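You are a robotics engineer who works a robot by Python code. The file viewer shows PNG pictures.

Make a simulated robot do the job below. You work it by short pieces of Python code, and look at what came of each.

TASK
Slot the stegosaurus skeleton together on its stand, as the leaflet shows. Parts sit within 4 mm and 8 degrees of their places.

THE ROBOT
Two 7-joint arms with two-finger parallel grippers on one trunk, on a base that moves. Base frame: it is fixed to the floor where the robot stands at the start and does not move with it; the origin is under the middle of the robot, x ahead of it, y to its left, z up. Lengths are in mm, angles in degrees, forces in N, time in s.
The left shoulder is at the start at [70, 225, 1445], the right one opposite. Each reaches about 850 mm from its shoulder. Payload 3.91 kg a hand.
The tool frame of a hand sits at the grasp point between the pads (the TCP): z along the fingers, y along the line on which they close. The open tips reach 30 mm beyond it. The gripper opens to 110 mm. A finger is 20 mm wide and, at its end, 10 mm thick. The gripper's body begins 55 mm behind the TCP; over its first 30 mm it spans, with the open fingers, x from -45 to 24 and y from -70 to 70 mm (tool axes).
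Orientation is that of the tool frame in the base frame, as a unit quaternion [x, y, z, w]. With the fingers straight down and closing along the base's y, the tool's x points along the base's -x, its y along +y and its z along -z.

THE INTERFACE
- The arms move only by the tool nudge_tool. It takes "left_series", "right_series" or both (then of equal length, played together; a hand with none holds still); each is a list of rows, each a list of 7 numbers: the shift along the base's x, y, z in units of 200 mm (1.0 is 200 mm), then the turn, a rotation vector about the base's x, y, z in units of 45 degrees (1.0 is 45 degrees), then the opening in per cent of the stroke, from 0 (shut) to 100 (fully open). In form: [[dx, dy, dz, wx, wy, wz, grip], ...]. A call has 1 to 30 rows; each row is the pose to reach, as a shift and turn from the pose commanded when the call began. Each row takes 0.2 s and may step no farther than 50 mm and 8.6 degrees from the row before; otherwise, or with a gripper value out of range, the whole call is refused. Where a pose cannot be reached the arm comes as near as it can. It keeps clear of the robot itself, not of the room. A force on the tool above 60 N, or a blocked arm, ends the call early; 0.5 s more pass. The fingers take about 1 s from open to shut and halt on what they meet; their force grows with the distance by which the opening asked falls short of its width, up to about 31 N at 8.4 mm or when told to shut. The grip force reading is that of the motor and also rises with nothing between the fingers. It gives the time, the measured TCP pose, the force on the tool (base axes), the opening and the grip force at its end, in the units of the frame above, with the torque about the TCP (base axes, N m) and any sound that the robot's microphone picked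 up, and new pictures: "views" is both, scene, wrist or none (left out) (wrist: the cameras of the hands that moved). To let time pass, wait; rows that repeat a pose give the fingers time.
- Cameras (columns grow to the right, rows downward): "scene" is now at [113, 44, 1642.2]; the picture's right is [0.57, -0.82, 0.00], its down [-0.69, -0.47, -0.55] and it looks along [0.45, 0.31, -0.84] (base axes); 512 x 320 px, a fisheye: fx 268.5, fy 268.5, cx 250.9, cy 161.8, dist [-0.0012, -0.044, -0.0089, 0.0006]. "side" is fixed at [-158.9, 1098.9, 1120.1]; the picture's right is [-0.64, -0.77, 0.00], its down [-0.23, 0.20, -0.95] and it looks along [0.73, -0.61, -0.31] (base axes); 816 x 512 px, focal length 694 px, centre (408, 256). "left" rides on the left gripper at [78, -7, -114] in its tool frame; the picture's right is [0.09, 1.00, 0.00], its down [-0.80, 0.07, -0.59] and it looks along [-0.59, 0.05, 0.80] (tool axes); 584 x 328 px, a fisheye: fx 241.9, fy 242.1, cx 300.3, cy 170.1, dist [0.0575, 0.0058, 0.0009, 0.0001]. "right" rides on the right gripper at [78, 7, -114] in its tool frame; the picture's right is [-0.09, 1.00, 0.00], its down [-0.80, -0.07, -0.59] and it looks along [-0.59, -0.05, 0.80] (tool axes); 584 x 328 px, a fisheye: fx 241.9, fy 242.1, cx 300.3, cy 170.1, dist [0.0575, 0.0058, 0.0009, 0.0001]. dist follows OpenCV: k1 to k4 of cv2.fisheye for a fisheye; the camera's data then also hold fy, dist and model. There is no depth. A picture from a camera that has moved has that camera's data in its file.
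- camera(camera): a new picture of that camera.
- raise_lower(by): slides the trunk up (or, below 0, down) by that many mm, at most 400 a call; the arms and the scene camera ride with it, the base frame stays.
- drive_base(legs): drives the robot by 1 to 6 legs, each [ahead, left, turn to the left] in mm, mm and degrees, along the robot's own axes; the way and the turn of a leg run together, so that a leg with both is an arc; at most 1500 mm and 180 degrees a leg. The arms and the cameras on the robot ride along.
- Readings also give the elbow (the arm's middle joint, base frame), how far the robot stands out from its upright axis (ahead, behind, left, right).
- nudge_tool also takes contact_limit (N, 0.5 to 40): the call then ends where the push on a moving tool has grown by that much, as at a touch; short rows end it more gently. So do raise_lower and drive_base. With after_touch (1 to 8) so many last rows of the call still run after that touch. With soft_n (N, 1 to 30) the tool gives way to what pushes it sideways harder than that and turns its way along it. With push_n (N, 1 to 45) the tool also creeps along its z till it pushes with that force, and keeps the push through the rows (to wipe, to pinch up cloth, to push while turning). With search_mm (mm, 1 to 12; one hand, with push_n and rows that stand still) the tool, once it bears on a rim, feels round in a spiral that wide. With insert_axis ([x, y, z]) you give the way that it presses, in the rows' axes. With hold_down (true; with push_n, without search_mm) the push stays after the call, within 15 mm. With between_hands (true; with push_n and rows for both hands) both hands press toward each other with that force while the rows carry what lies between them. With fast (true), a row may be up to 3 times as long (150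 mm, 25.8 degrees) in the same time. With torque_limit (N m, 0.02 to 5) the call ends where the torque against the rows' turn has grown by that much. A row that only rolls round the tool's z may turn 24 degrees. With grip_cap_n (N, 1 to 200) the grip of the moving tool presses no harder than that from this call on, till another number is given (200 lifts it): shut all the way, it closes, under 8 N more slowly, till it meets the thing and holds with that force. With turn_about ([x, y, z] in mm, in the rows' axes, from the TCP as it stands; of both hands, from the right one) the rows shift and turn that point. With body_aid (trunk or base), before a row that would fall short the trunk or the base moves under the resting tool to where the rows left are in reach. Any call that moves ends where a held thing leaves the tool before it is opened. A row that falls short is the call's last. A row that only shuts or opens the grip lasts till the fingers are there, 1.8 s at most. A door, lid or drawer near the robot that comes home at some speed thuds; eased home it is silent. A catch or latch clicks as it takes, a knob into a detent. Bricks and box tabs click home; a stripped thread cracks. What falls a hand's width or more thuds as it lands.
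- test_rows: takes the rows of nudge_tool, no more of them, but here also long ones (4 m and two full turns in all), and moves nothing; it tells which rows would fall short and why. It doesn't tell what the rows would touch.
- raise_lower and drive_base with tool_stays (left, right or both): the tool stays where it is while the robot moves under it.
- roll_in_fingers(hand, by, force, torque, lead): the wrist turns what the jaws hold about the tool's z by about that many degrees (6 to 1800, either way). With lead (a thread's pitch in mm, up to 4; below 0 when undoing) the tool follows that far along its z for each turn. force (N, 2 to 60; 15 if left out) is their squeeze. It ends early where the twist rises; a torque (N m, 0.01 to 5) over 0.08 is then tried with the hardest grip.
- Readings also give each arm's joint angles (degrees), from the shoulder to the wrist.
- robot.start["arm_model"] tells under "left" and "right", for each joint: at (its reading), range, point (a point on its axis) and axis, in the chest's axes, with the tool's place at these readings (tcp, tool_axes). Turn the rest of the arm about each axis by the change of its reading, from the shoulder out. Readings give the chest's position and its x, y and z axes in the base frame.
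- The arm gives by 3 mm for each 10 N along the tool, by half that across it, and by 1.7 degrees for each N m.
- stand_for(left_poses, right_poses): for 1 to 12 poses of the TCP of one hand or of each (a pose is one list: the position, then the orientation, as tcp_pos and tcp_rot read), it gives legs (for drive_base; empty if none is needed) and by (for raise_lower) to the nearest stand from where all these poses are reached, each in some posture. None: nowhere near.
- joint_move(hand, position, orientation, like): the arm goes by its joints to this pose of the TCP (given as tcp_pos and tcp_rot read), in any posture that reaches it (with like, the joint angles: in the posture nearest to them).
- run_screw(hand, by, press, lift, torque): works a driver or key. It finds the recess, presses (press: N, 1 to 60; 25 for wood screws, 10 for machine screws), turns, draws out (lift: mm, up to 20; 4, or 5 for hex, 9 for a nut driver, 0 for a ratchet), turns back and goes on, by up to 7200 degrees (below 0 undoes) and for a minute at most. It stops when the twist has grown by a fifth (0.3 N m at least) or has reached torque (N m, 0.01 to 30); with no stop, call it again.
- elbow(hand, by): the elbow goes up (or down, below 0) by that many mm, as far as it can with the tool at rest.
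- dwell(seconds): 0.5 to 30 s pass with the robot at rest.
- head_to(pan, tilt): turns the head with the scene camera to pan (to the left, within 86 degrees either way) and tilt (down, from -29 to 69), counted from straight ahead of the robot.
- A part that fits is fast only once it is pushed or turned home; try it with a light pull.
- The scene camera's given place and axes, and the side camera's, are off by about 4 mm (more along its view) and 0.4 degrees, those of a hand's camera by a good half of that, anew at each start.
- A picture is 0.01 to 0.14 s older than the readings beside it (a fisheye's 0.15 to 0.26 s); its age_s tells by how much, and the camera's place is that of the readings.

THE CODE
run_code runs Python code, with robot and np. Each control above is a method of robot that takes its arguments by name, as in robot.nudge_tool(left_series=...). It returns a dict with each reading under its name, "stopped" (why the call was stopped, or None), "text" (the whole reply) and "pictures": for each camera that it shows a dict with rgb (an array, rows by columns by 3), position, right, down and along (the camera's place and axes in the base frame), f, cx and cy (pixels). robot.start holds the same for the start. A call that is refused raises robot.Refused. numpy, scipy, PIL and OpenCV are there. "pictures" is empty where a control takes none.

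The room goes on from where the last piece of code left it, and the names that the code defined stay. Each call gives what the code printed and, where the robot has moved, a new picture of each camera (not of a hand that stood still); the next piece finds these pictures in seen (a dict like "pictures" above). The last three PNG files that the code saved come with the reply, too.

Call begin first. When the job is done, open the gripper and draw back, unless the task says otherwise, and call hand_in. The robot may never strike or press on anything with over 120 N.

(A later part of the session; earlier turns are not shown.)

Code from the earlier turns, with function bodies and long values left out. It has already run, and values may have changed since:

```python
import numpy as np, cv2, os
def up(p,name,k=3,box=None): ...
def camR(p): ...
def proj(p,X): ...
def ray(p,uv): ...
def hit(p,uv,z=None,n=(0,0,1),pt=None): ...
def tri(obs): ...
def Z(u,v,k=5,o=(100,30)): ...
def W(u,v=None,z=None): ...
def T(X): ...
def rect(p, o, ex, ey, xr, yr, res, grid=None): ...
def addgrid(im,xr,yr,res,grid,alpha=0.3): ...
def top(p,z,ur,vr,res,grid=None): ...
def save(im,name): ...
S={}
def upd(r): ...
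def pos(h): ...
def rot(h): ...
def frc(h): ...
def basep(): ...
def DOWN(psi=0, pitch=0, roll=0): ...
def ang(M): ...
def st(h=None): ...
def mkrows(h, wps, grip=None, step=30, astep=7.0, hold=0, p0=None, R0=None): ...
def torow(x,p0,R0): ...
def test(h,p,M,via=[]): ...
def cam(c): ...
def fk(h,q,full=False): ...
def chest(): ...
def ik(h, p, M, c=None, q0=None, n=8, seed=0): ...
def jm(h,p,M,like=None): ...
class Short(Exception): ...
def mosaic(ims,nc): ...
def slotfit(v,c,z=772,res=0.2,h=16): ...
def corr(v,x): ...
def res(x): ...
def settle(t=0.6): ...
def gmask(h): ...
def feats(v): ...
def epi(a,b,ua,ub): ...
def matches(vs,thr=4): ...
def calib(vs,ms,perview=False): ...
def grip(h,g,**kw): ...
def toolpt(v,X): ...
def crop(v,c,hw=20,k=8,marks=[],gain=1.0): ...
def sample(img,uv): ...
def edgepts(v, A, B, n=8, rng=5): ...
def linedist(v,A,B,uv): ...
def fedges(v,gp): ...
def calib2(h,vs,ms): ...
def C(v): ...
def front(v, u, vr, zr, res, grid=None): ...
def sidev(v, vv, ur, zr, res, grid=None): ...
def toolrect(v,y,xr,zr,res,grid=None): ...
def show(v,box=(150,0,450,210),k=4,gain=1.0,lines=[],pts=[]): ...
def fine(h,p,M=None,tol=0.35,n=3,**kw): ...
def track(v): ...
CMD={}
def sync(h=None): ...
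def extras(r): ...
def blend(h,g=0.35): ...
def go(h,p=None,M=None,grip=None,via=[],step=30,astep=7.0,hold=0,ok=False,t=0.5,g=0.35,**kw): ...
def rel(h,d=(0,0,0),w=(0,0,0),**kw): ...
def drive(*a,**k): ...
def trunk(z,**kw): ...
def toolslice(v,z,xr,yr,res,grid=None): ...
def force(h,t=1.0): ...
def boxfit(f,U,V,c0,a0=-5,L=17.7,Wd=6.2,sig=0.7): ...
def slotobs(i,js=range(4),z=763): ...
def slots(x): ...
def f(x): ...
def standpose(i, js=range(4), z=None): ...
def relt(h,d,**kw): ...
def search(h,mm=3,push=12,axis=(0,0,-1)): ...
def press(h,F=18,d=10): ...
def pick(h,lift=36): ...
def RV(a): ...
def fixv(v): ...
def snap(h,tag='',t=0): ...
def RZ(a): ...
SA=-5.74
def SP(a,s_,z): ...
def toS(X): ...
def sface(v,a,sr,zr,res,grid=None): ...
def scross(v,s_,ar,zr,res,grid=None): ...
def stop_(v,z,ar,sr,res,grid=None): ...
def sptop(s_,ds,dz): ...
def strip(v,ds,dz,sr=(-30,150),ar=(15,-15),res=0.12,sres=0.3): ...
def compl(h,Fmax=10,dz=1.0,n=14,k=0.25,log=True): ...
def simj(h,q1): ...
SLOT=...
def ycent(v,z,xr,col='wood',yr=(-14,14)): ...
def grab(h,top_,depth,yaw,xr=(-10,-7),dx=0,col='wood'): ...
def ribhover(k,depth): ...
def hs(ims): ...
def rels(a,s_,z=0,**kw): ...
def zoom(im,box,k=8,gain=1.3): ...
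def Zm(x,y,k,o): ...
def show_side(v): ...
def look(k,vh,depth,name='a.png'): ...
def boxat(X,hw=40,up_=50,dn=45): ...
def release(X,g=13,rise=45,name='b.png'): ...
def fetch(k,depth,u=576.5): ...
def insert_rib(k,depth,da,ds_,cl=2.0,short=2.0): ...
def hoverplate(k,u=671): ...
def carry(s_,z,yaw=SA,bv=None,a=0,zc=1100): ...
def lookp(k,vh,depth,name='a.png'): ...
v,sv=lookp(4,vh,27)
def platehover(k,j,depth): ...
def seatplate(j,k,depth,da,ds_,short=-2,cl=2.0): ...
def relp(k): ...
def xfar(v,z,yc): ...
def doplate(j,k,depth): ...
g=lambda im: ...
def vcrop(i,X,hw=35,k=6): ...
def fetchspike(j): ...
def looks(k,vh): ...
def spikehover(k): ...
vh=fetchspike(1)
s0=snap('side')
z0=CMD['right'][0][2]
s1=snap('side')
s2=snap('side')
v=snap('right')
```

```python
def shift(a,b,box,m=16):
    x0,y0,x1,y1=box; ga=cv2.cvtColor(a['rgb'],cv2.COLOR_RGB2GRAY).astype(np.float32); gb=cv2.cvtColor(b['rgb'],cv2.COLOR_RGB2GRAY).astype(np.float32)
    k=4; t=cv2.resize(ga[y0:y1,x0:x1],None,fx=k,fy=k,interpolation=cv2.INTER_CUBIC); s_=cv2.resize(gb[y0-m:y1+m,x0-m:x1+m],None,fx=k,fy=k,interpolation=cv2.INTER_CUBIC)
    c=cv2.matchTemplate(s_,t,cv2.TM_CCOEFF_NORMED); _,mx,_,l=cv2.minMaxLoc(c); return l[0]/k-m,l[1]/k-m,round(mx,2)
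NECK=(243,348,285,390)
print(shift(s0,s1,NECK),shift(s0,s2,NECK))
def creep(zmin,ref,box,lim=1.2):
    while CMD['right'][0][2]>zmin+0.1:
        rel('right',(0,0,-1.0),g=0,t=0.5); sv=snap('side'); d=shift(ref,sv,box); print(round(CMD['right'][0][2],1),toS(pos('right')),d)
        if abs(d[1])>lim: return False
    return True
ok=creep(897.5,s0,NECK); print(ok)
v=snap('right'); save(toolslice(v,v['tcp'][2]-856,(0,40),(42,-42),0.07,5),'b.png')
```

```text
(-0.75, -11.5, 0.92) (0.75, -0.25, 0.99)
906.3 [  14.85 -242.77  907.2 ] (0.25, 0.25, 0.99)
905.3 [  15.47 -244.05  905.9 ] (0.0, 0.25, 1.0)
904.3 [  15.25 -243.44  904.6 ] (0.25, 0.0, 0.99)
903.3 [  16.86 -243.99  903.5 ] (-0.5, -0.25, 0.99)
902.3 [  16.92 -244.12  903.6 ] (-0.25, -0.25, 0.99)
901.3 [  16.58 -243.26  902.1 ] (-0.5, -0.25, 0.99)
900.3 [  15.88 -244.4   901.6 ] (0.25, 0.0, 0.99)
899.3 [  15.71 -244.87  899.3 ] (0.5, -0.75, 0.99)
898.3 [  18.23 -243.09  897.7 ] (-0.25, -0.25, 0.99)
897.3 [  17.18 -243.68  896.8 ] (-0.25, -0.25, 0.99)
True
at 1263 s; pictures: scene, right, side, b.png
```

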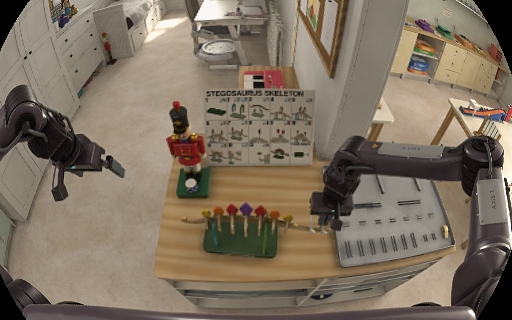

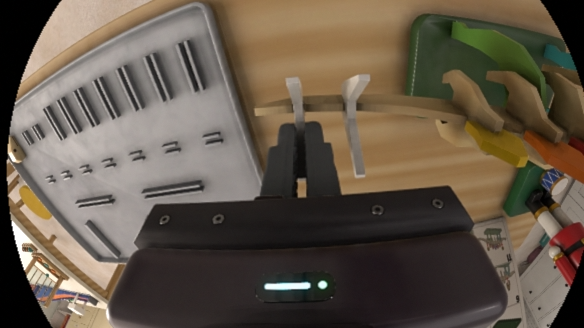

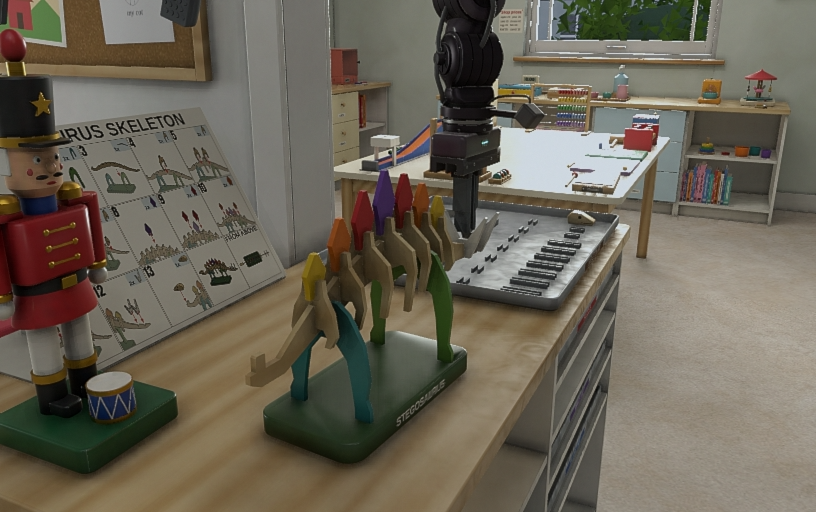

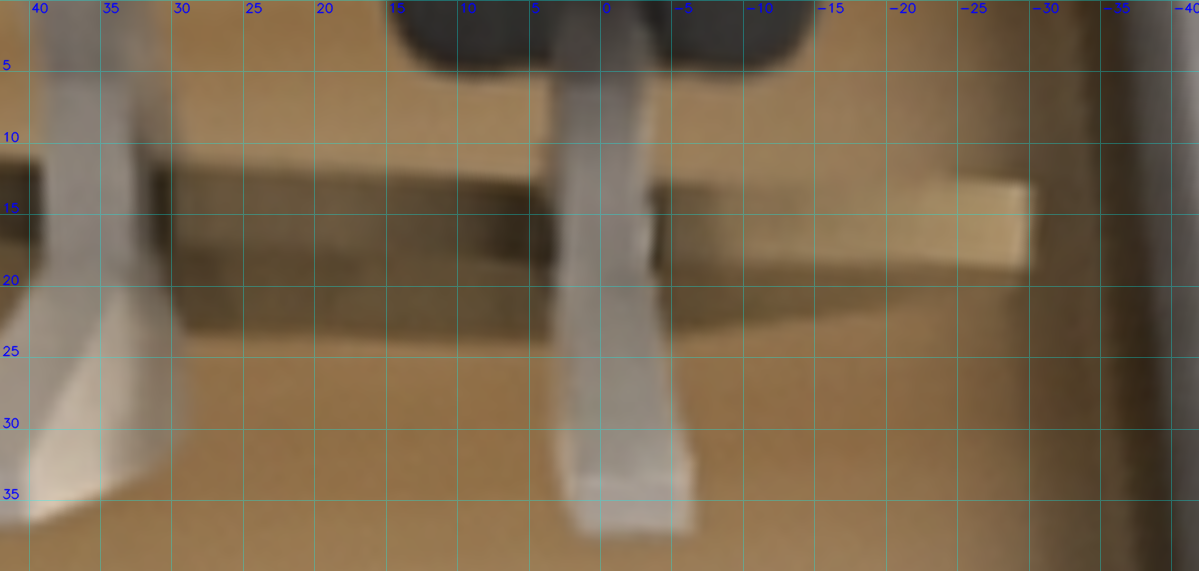

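```python
release(SP(0,SLOT[9][0],SLOT[9][1]+15),g=13,rise=55)
go('right',SP(10,-226,975),DOWN(SA),grip=60); v=snap('right','tail'); print(v['id'])
i1=stop_(v,896,(-45,45),(-275,-175),0.18,10)
p=CMD['right'][0].copy(); p[2]=1085; go('right',p,None,grip=50); drive(150,-95)
go('right',(600,-320,950),DOWN(90)); go('right',(580,-320,900),DOWN(180))
go('right',(577,-320,830),DOWN(180),step=15); v=snap('right','skull'); print(v['id'],v['tcp'],S['right_joint angles'])
save(hs([i1]+[top(C(i),768,(535,620),(-350,-290),0.15,10) for i in(228,v['id'])]),'a.png')
save(hs([sidev(C(i),-311,(535,620),(735,790),0.15,5) for i in(229,226)]),'c.png')
```

```text
266
267 [ 576.94 -321.78  828.81] [74.9, 37.6, -122.4, 86.0, -47.5, -9.1, -42.4]
at 1285 s; pictures: scene, right, left, side, b.png, a.png, c.png
```

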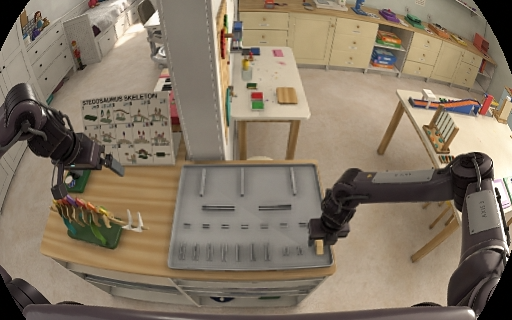

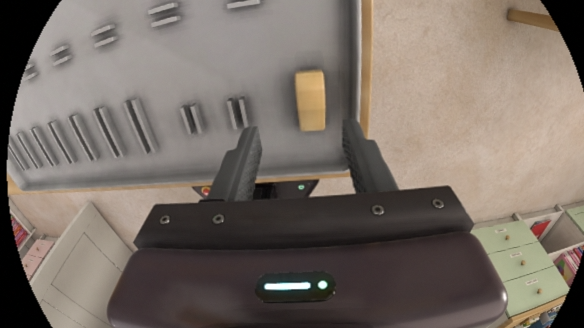

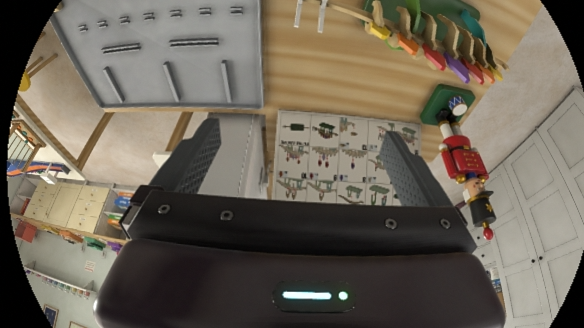

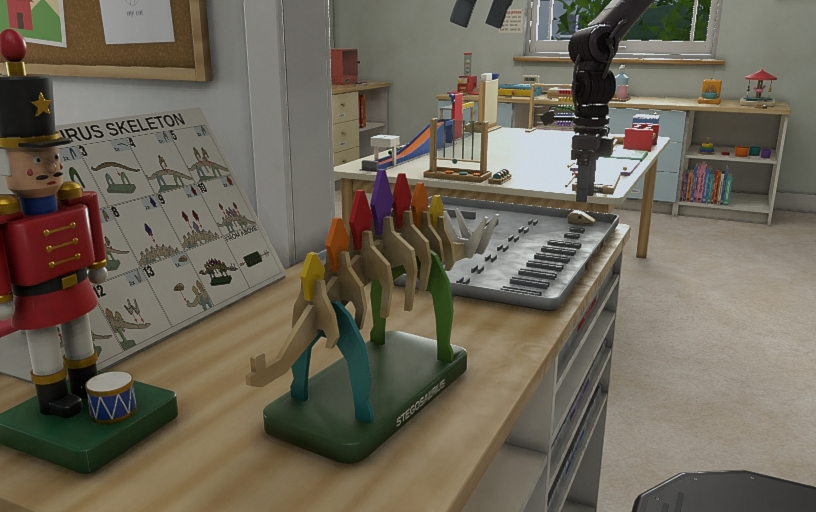

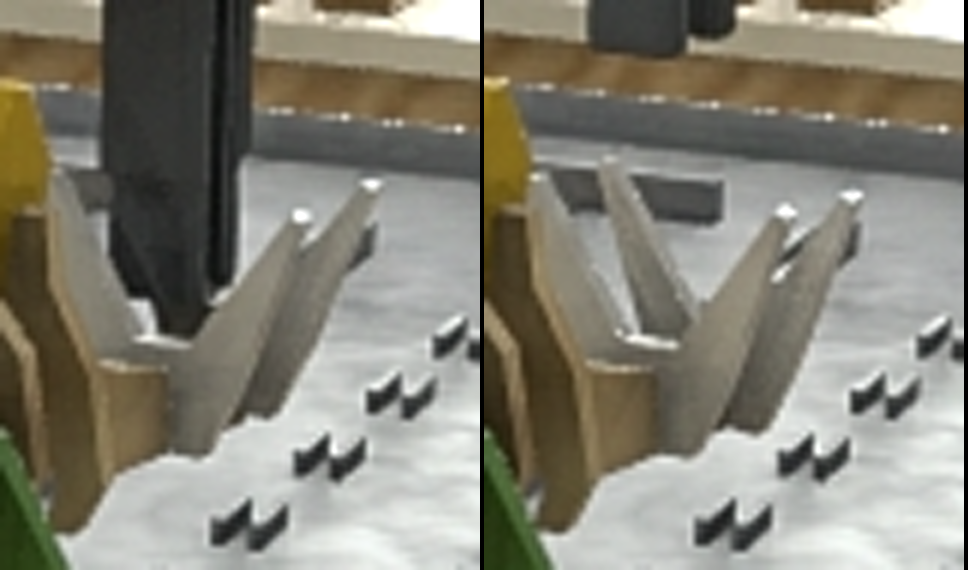

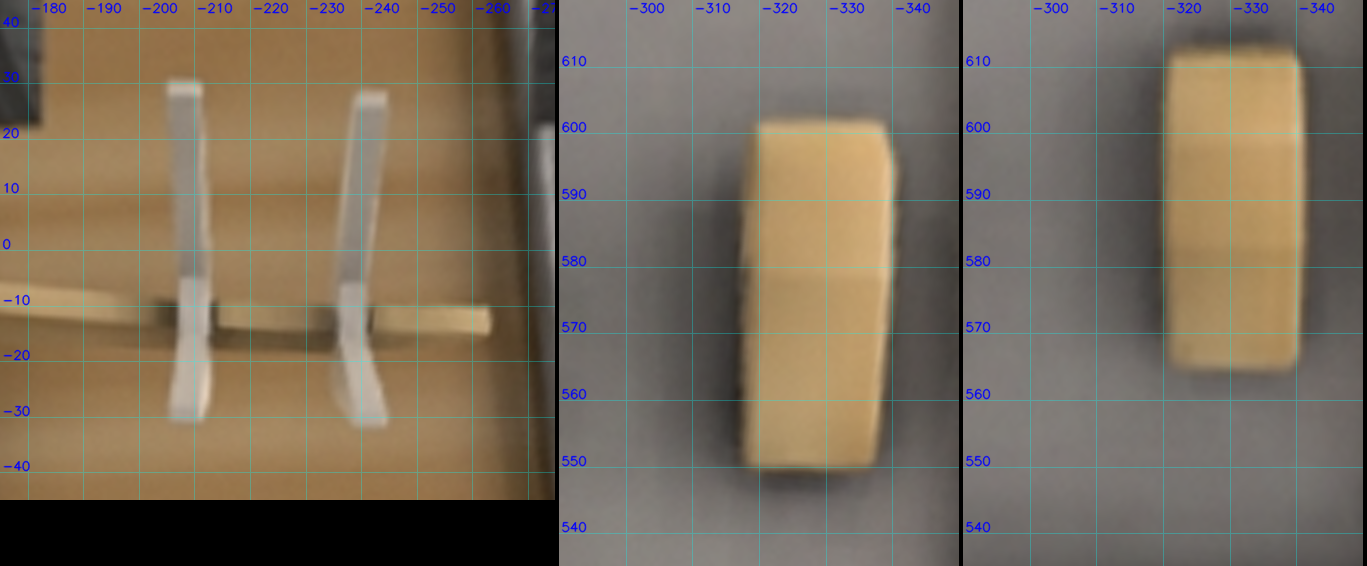

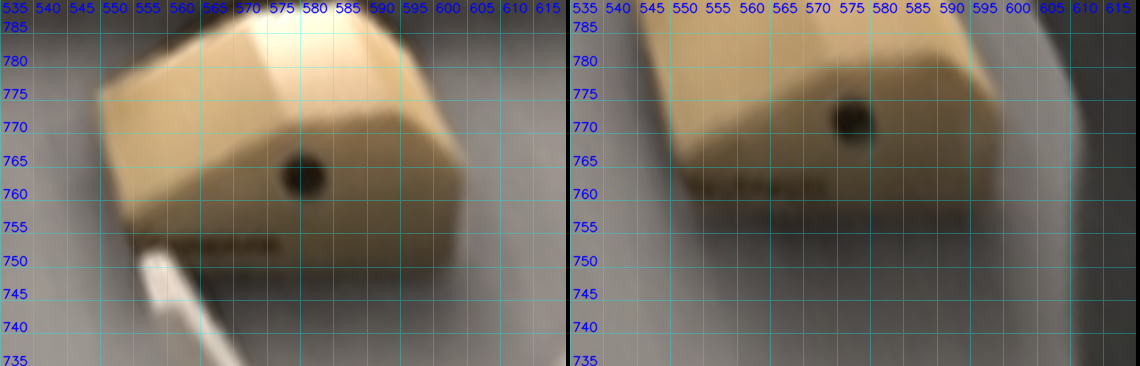

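```python
go('right',(585,-330.3,810),DOWN(180),step=10); v=snap('right','skull'); print(v['id'],v['tcp'])
save(hs([top(C(v),760,(545,625),(-380,-300),0.15,5),top(C(228),760,(545,625),(-380,-300),0.15,5),sidev(C(229),-320.5,(540,620),(735,790),0.15,5)]),'a.png')
```

```text
268 [ 584.08 -330.5   809.19]
at 1287 s; pictures: scene, right, side, a.png
```

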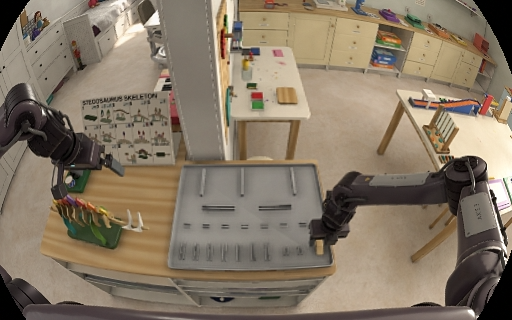

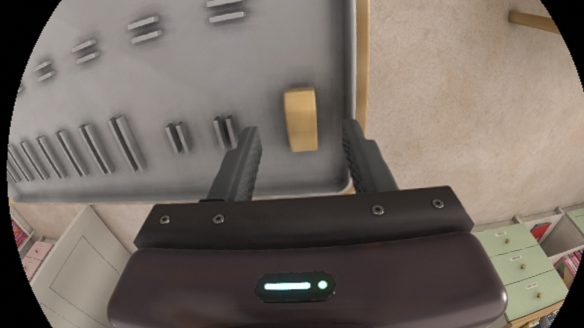

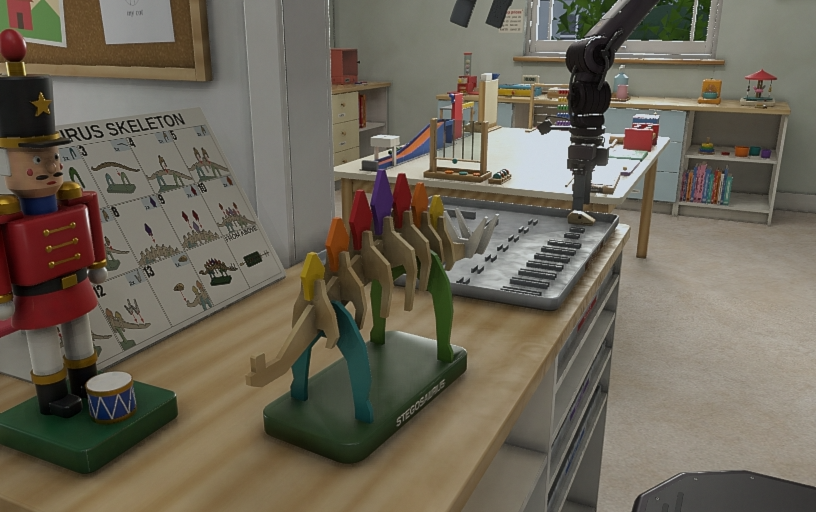

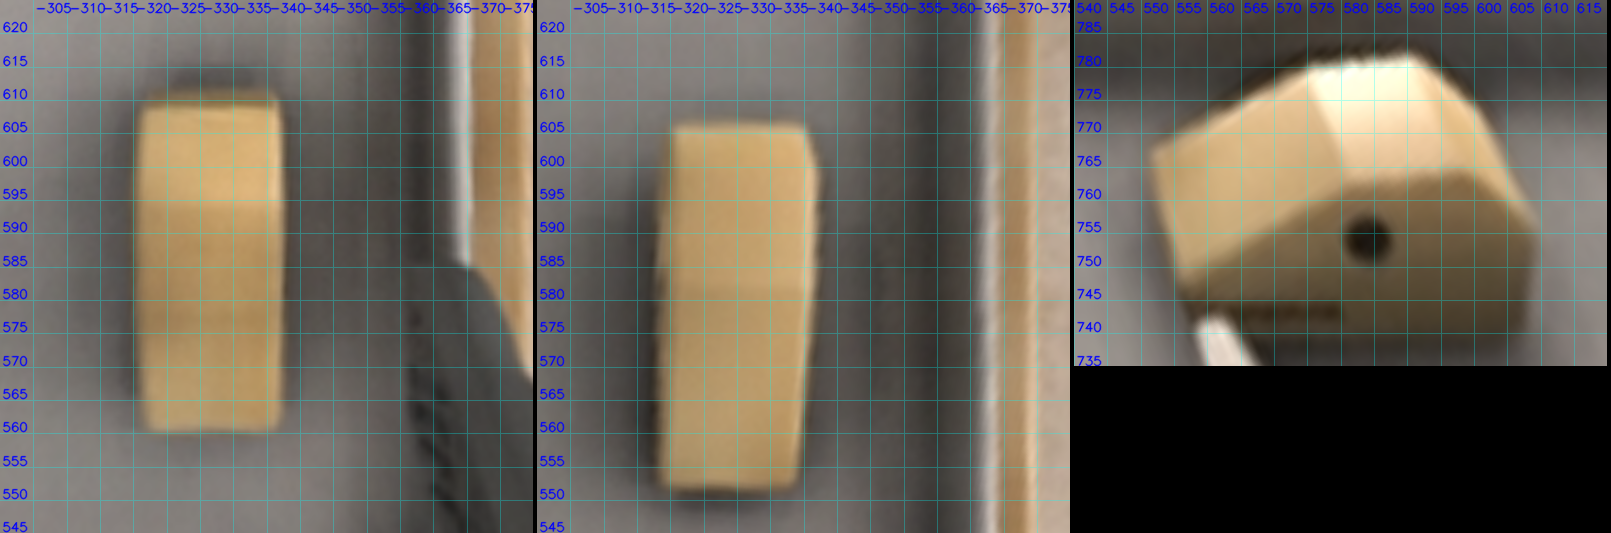

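```python
st()
```

```text
left pos [ 602.4   241.91 1154.2 ] ang [-0.05 20.06  0.1 ] F [-0.7  -0.56 -0.4 ] grip 110.0 0.1 q [135.8, 79.1, -130.8, 122.4, -74.6, -4.6, 131.6] elb [ 282.66  419.02 1406.3 ]
right pos [ 583.37 -332.16  809.7 ] ang [-179.99    0.2    -0.16] F [ 0.04  0.09 -0.9 ] grip 54.7 0.1 q [72.4, 35.8, -122.8, 80.6, -45.2, -7.4, -44.8] elb [ 446.85 -488.74 1275.4 ]
base [145.36 -95.81  -0.8 ] chest z 1362.8 stopped None
at 1287 s; pictures: none, as the robot has not moved
```

```python
v=snap('right','skull'); print(v['tcp'])
a=top(C(v),764,(540,630),(-375,-290),8,10)
save(a,'a.png')
from PIL import Image
save(Image.fromarray(v['rgb']).resize((1168*3//2,656*3//2),Image.LANCZOS),'b.png')
sv=snap('side')
save(zoom(sv,(200,290,420,430),8),'c.png')
```

```text
[ 584.08 -330.5   809.19]
Traceback (most recent call last):
  File "code102", line 5, in <module>
    save(Image.fromarray(v['rgb']).resize((1168*3//2,656*3//2),Image.LANCZOS),'b.png')
    ~~~~^^^^^^^^^^^^^^^^^^^^^^^^^^^^^^^^^^^^^^^^^^^^^^^^^^^^^^^^^^^^^^^^^^^^^^^^^^^^^^
  File "code4", line 34, in save
    def save(im,name): Image.fromarray(im).save(name)
                       ~~~~~~~~~~~~~~~^^^^
TypeError: a bytes-like object is required, not 'Image'
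at 1287 s; pictures: a.png
```

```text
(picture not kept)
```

```python
a=top(C(v),764,(540,630),(-375,-290),0.1,10)
save(a,'a.png')
save(zoom(v,(0,0,584,328),3),'b.png')
sv=snap('side')
save(zoom(sv,(200,290,420,430),8),'c.png')
```

```text
at 1287 s; pictures: a.png, b.png, c.png
```

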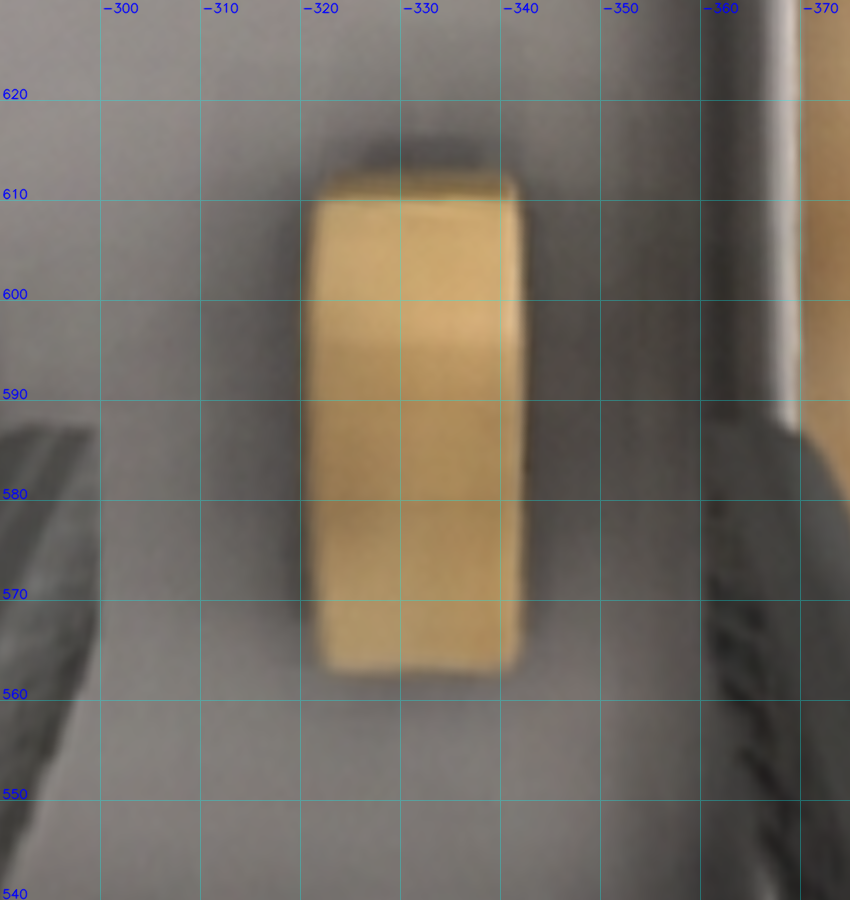

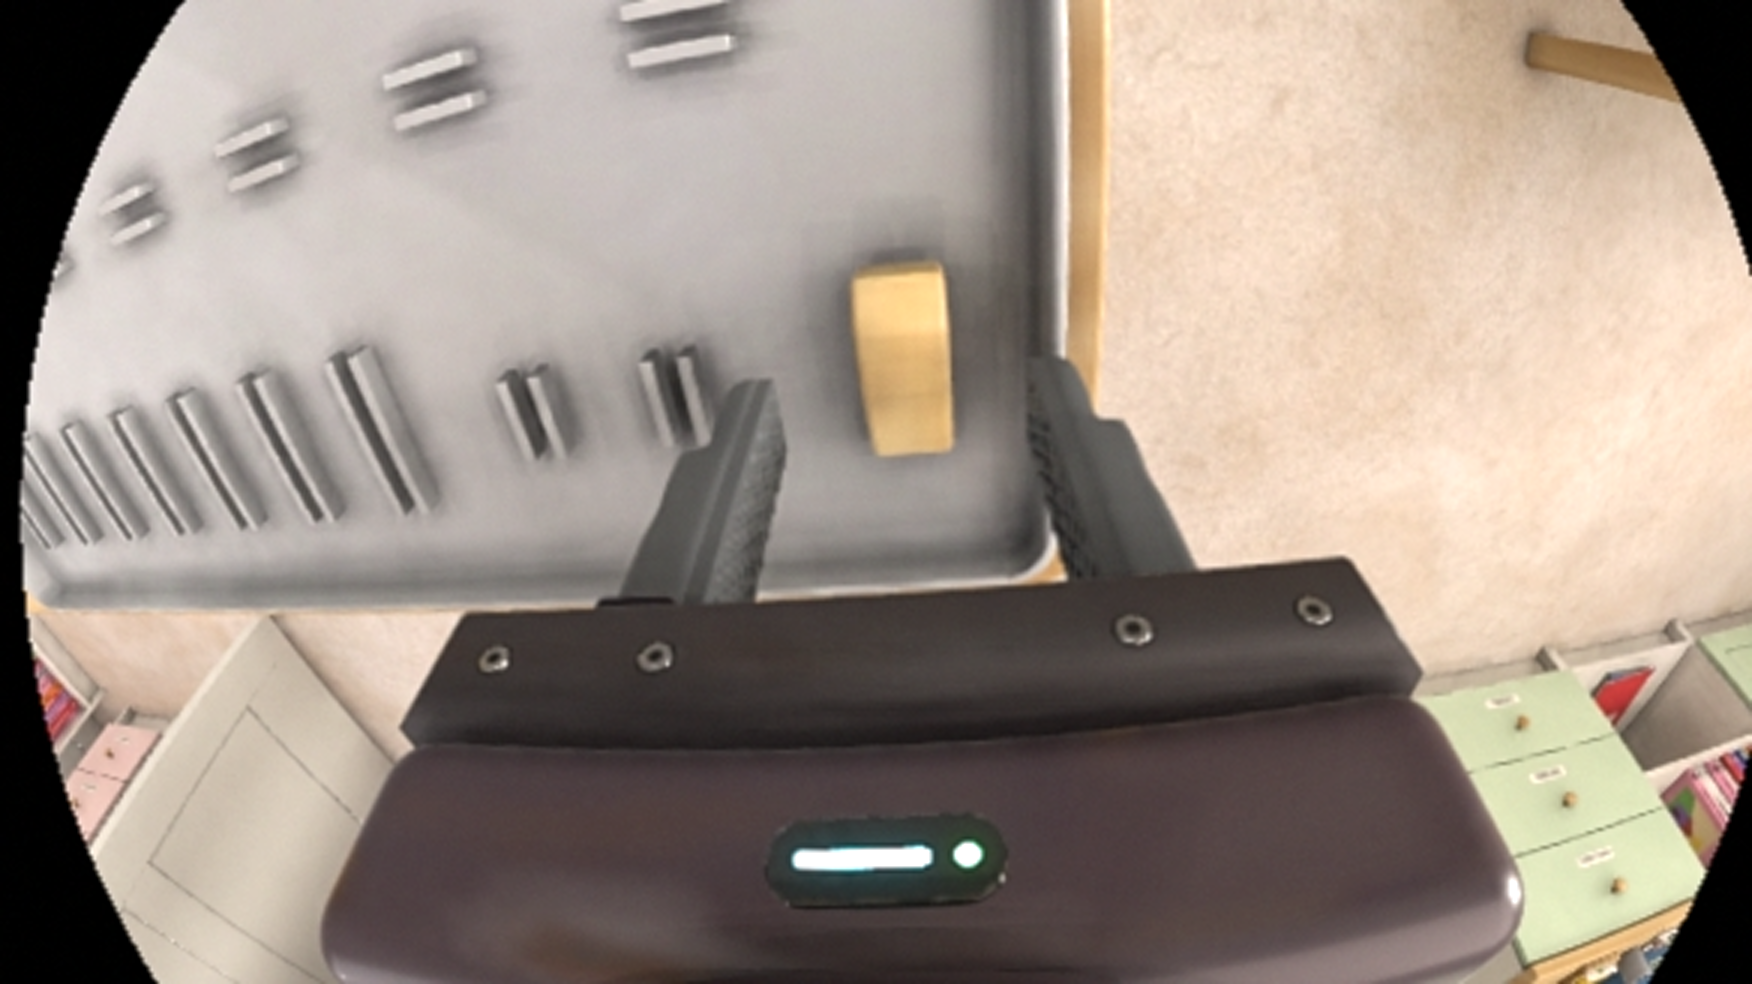

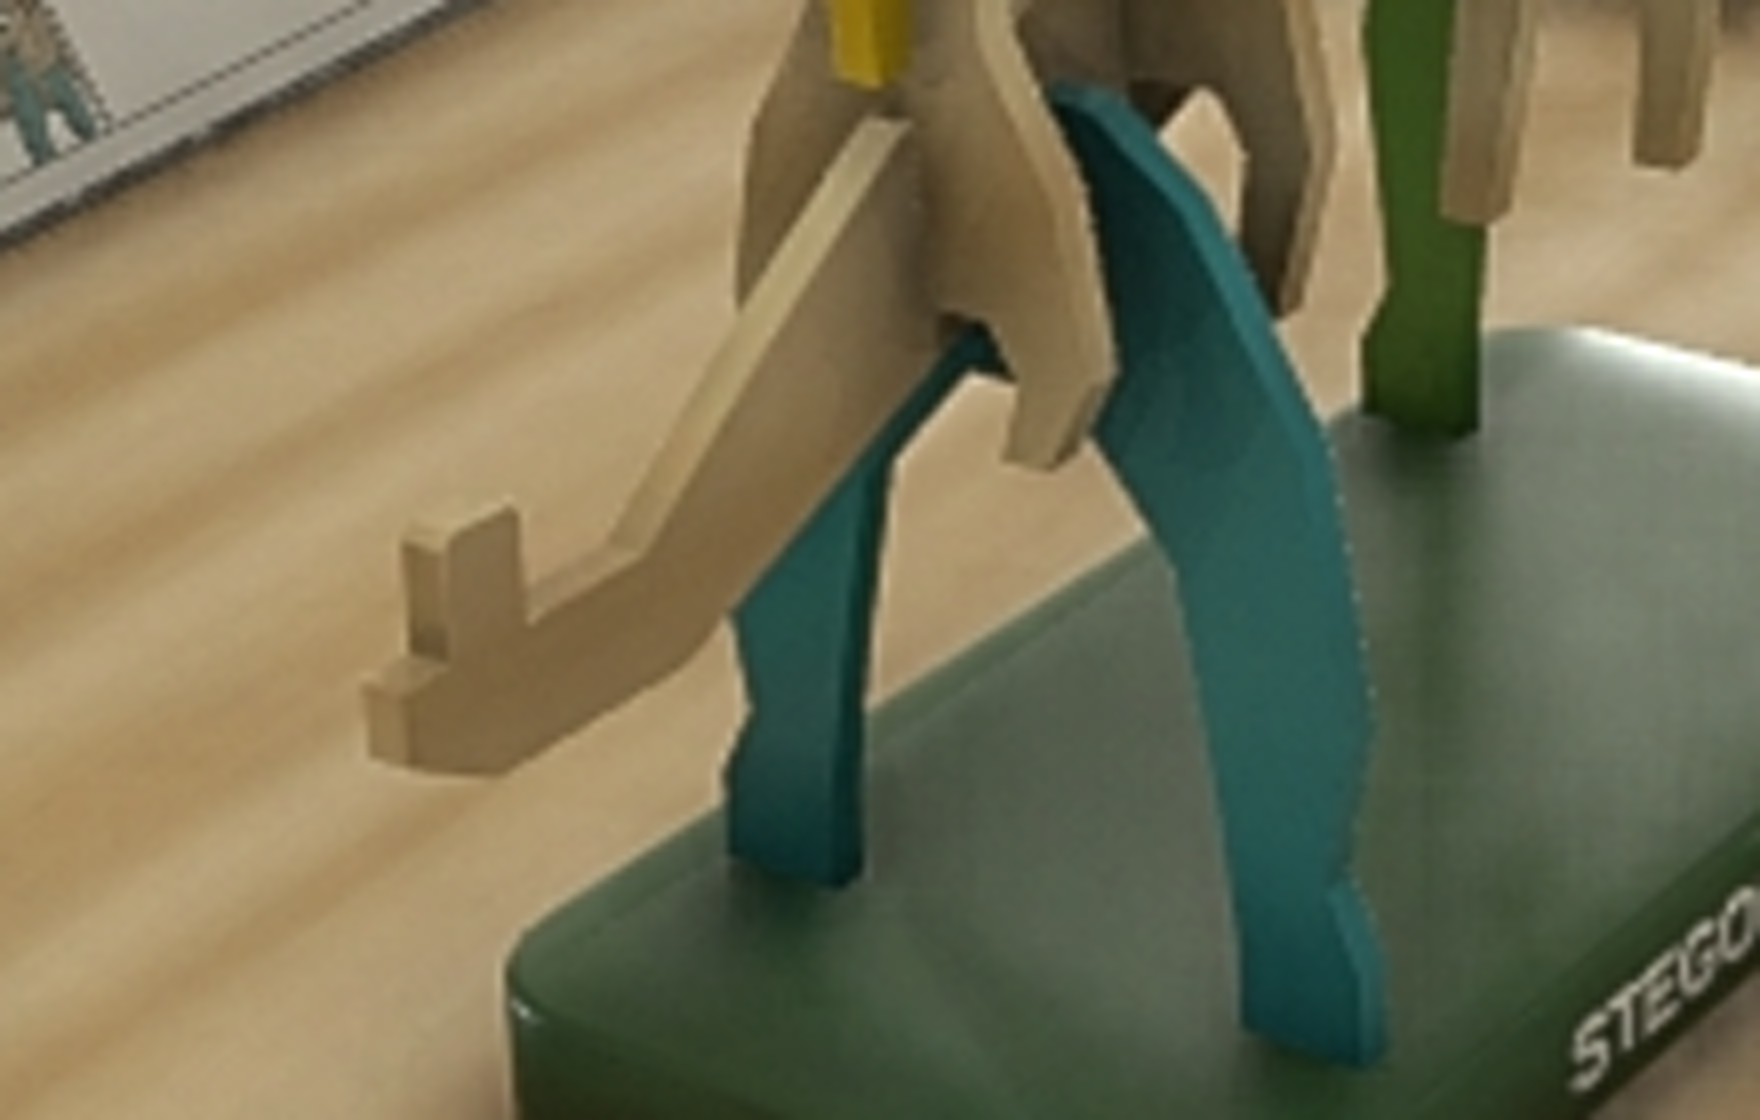

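```python
grip('right',27)
go('right',np.array([590,-331.4,800.]),DOWN(180),step=8)
v1=snap('right','pre'); print(v1['tcp'])
go('right',np.array([590,-331.4,777.]),DOWN(180),step=5,contact_limit=3)
v2=snap('right','pre'); print(v2['tcp'],force('right',.6)[0])
save(hs([zoom(v1,(230,60,380,220),5,1.0),zoom(v2,(230,60,380,220),5,1.0)]),'a.png')
save(toolslice(v2,13,(35,-40),(-30,30),0.1,10),'b.png')
```

```text
[ 590.64 -329.7   799.57]
[ 591.68 -331.    776.83] [-0.07 -0.45  0.  ]
at 1292 s; pictures: scene, right, side, a.png, b.png
```

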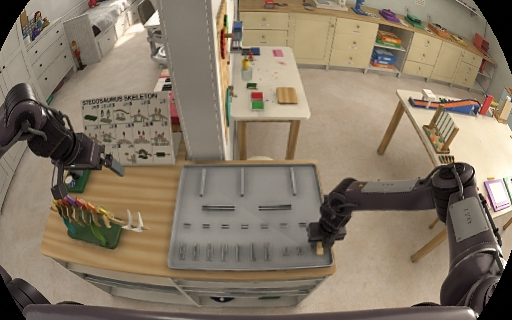

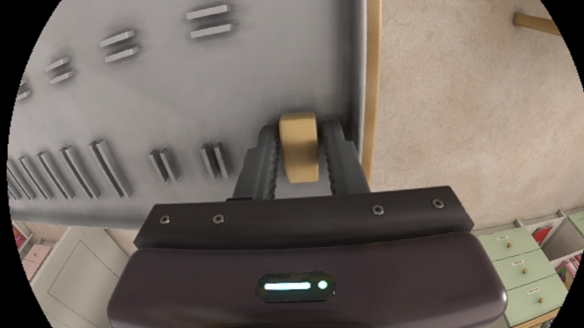

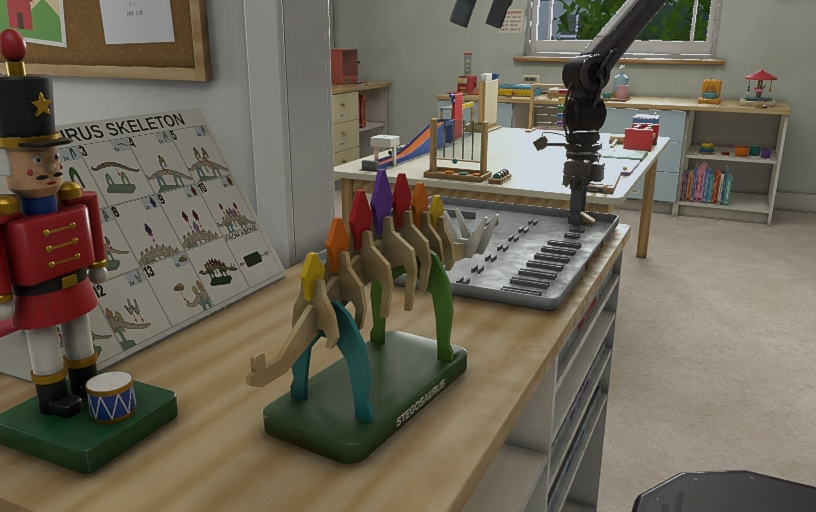

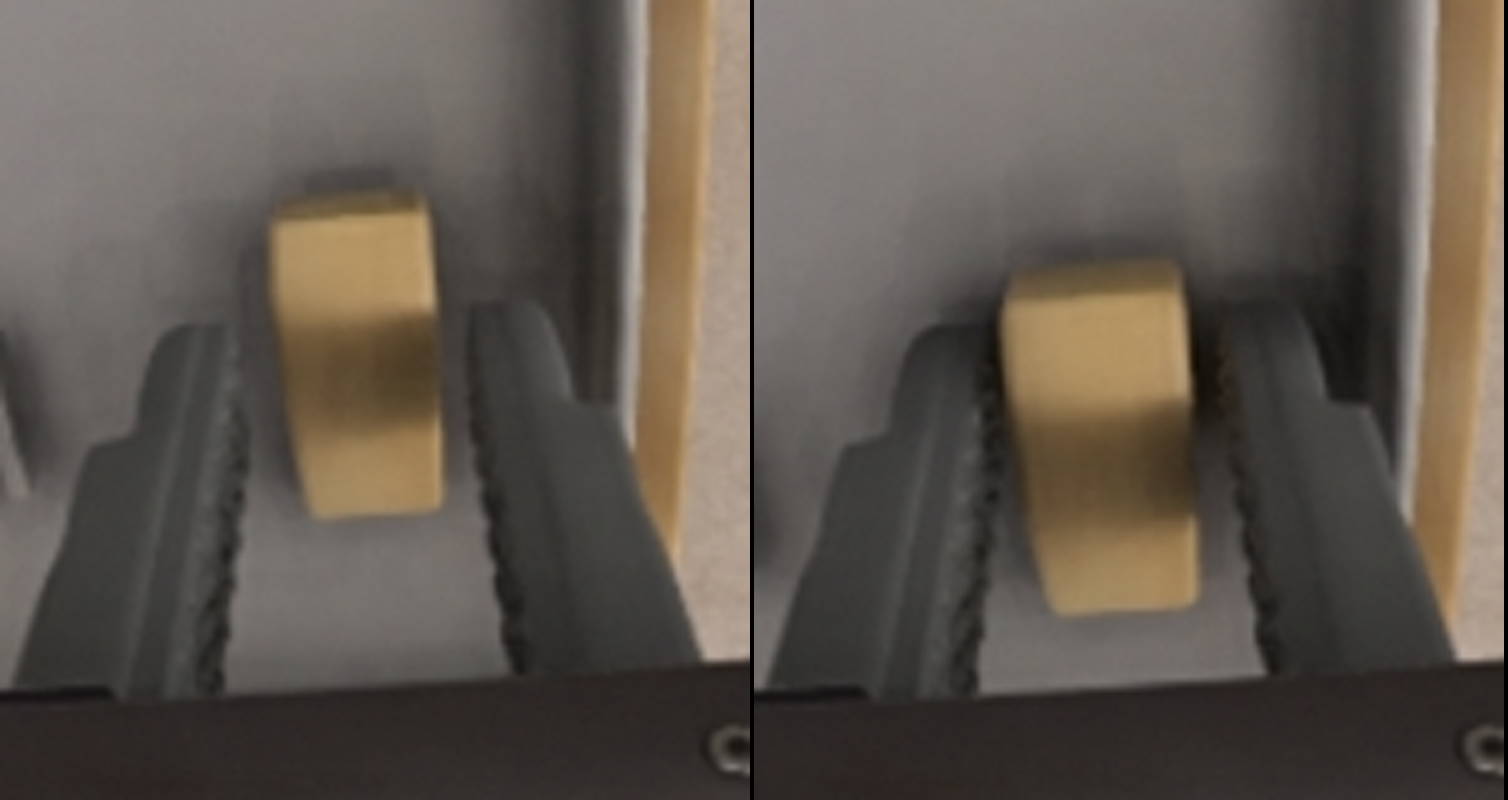

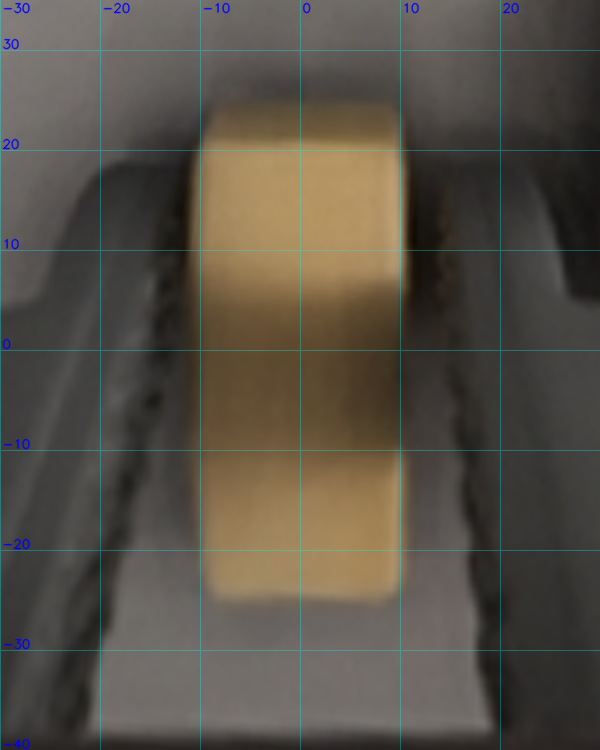

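```python
rel('right',(0,0,-1.5),step=1,contact_limit=3)
grip('right',22); grip('right',0); print('grip',S['right_grip_width'],S['right_grip_force'],force('right',.6)[0],pos('right'))
vg=snap('right','gripped'); zg=pos('right')
rel('right',(0,0,8),step=2.5,t=0); print(force('right',.6)[0]); rel('right',(0,0,40),step=6); print(force('right',.6)[0])
vh=snap('right','held')
save(hs([toolslice(vg,13,(45,-40),(-30,30),0.1,10),toolslice(vh,13,(45,-40),(-30,30),0.1,10)]),'a.png')
save(zoom(vh,(200,40,400,220),6,1.0),'b.png')
```

```text
grip 21.5 30.7 [ 0.   -0.04 -0.06] [ 588.97 -330.77  773.7 ]
[-0.27 -0.05 -0.31]
[-0.03 -0.33 -0.44]
at 1301 s; pictures: scene, right, side, a.png, b.png
```

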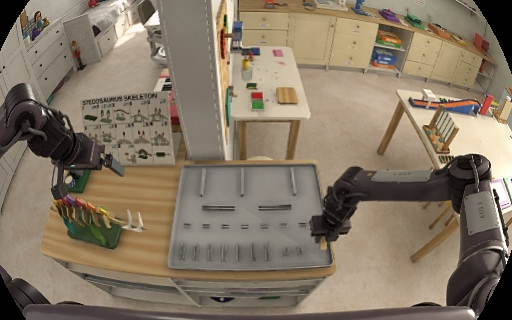

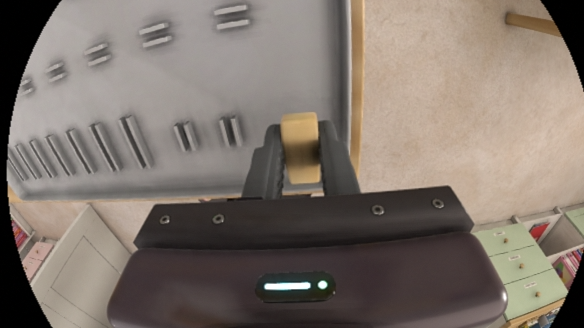

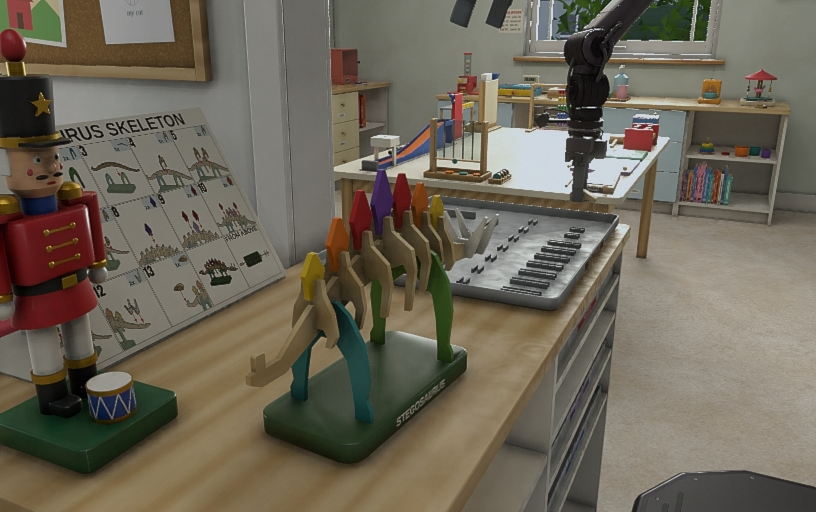

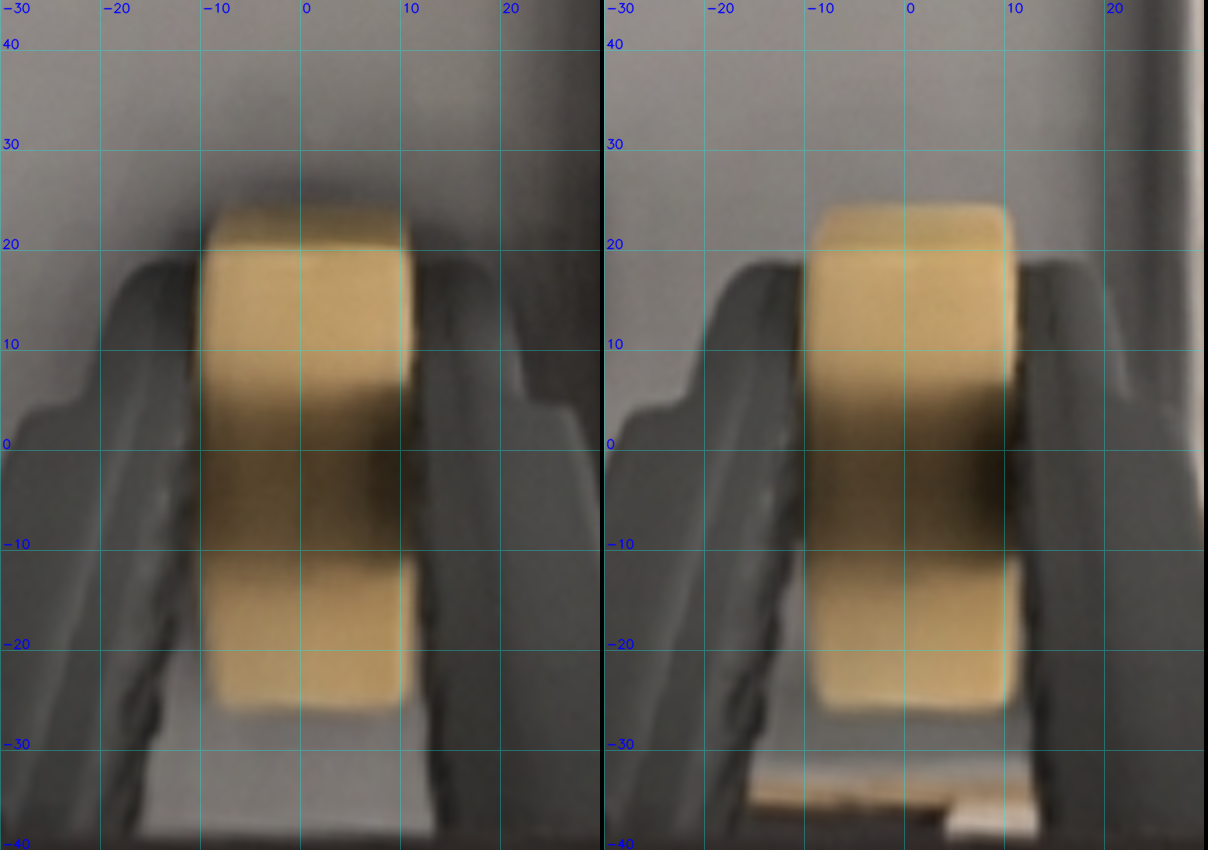

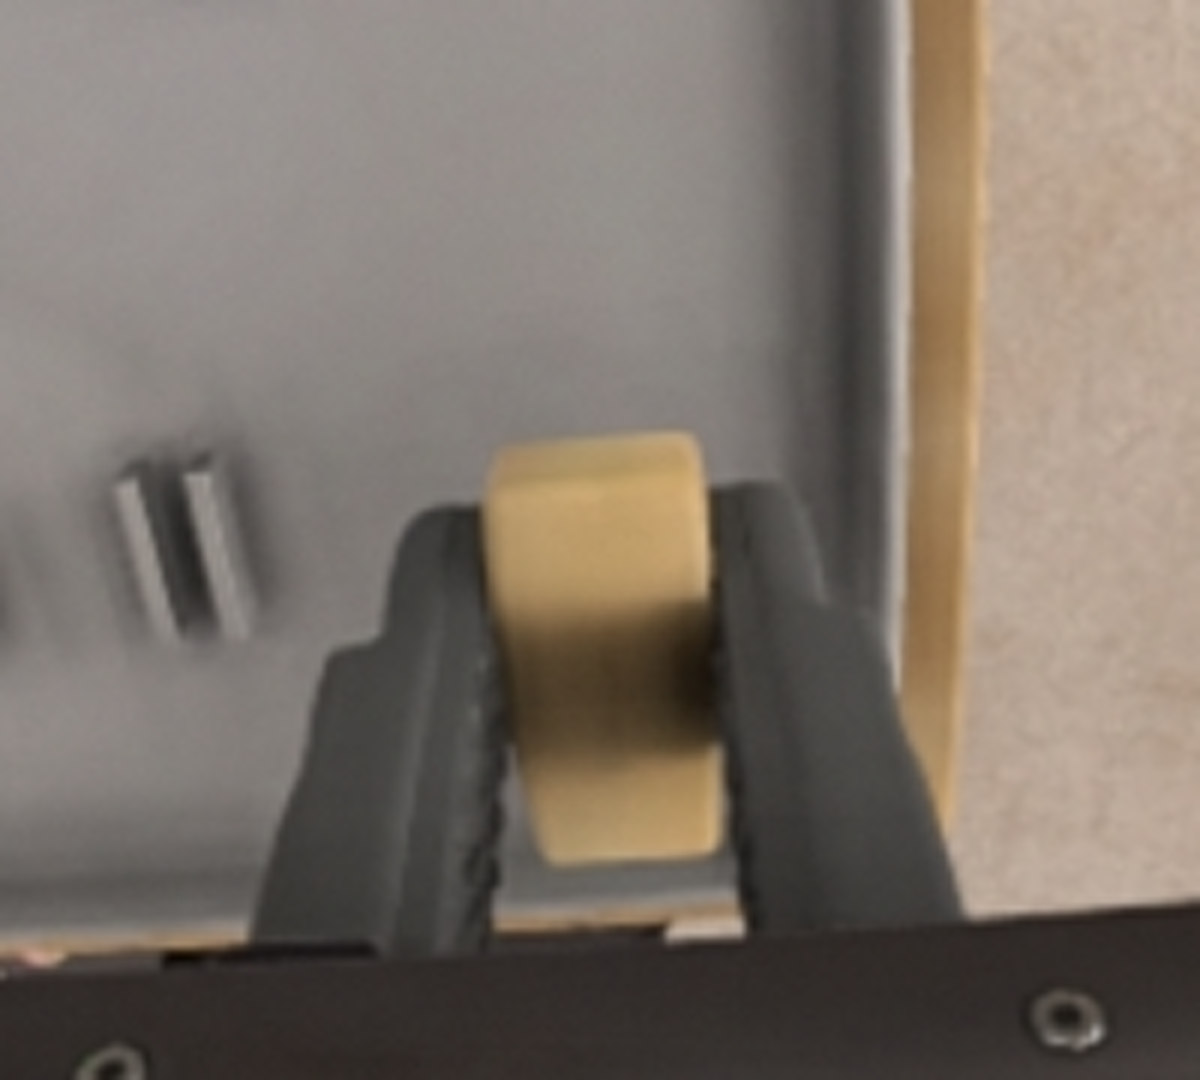

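```python
go('right',np.array([590,-300,1100.]),DOWN(180),step=20)
go('right',np.array([590,-300,1100.]),DOWN(SA+90),step=20)
vh2=snap('right','held')
save(hs([toolslice(vh,13,(45,-40),(-30,30),0.1,10),toolslice(vh2,13,(45,-40),(-30,30),0.1,10)]),'a.png')
r=robot.head_to(pan=70,tilt=50); 
save(zoom(r['pictures']['scene'],(0,0,512,320),3,1.0),'b.png')
st()
```

```text
left pos [ 602.4   241.91 1154.1 ] ang [-0.05 20.06  0.1 ] F [0.57 0.51 0.6 ] grip 110.0 0.0 q [137.0, 78.9, -131.8, 122.4, -74.6, -4.2, 131.7] elb [ 283.6   417.49 1405.3 ]
right pos [ 590.74 -297.25 1098.4 ] ang [84.1  -0.11  0.35] F [-0.2   0.75 -0.3 ] grip 21.5 31.6 q [112.2, 44.4, -117.1, 111.1, -74.3, 10.9, 69.5] elb [ 424.66 -521.68 1437.4 ]
base [145.36 -95.81  -0.8 ] chest z 1360.0 stopped None
at 1310 s; pictures: scene, right, side, a.png, b.png
```

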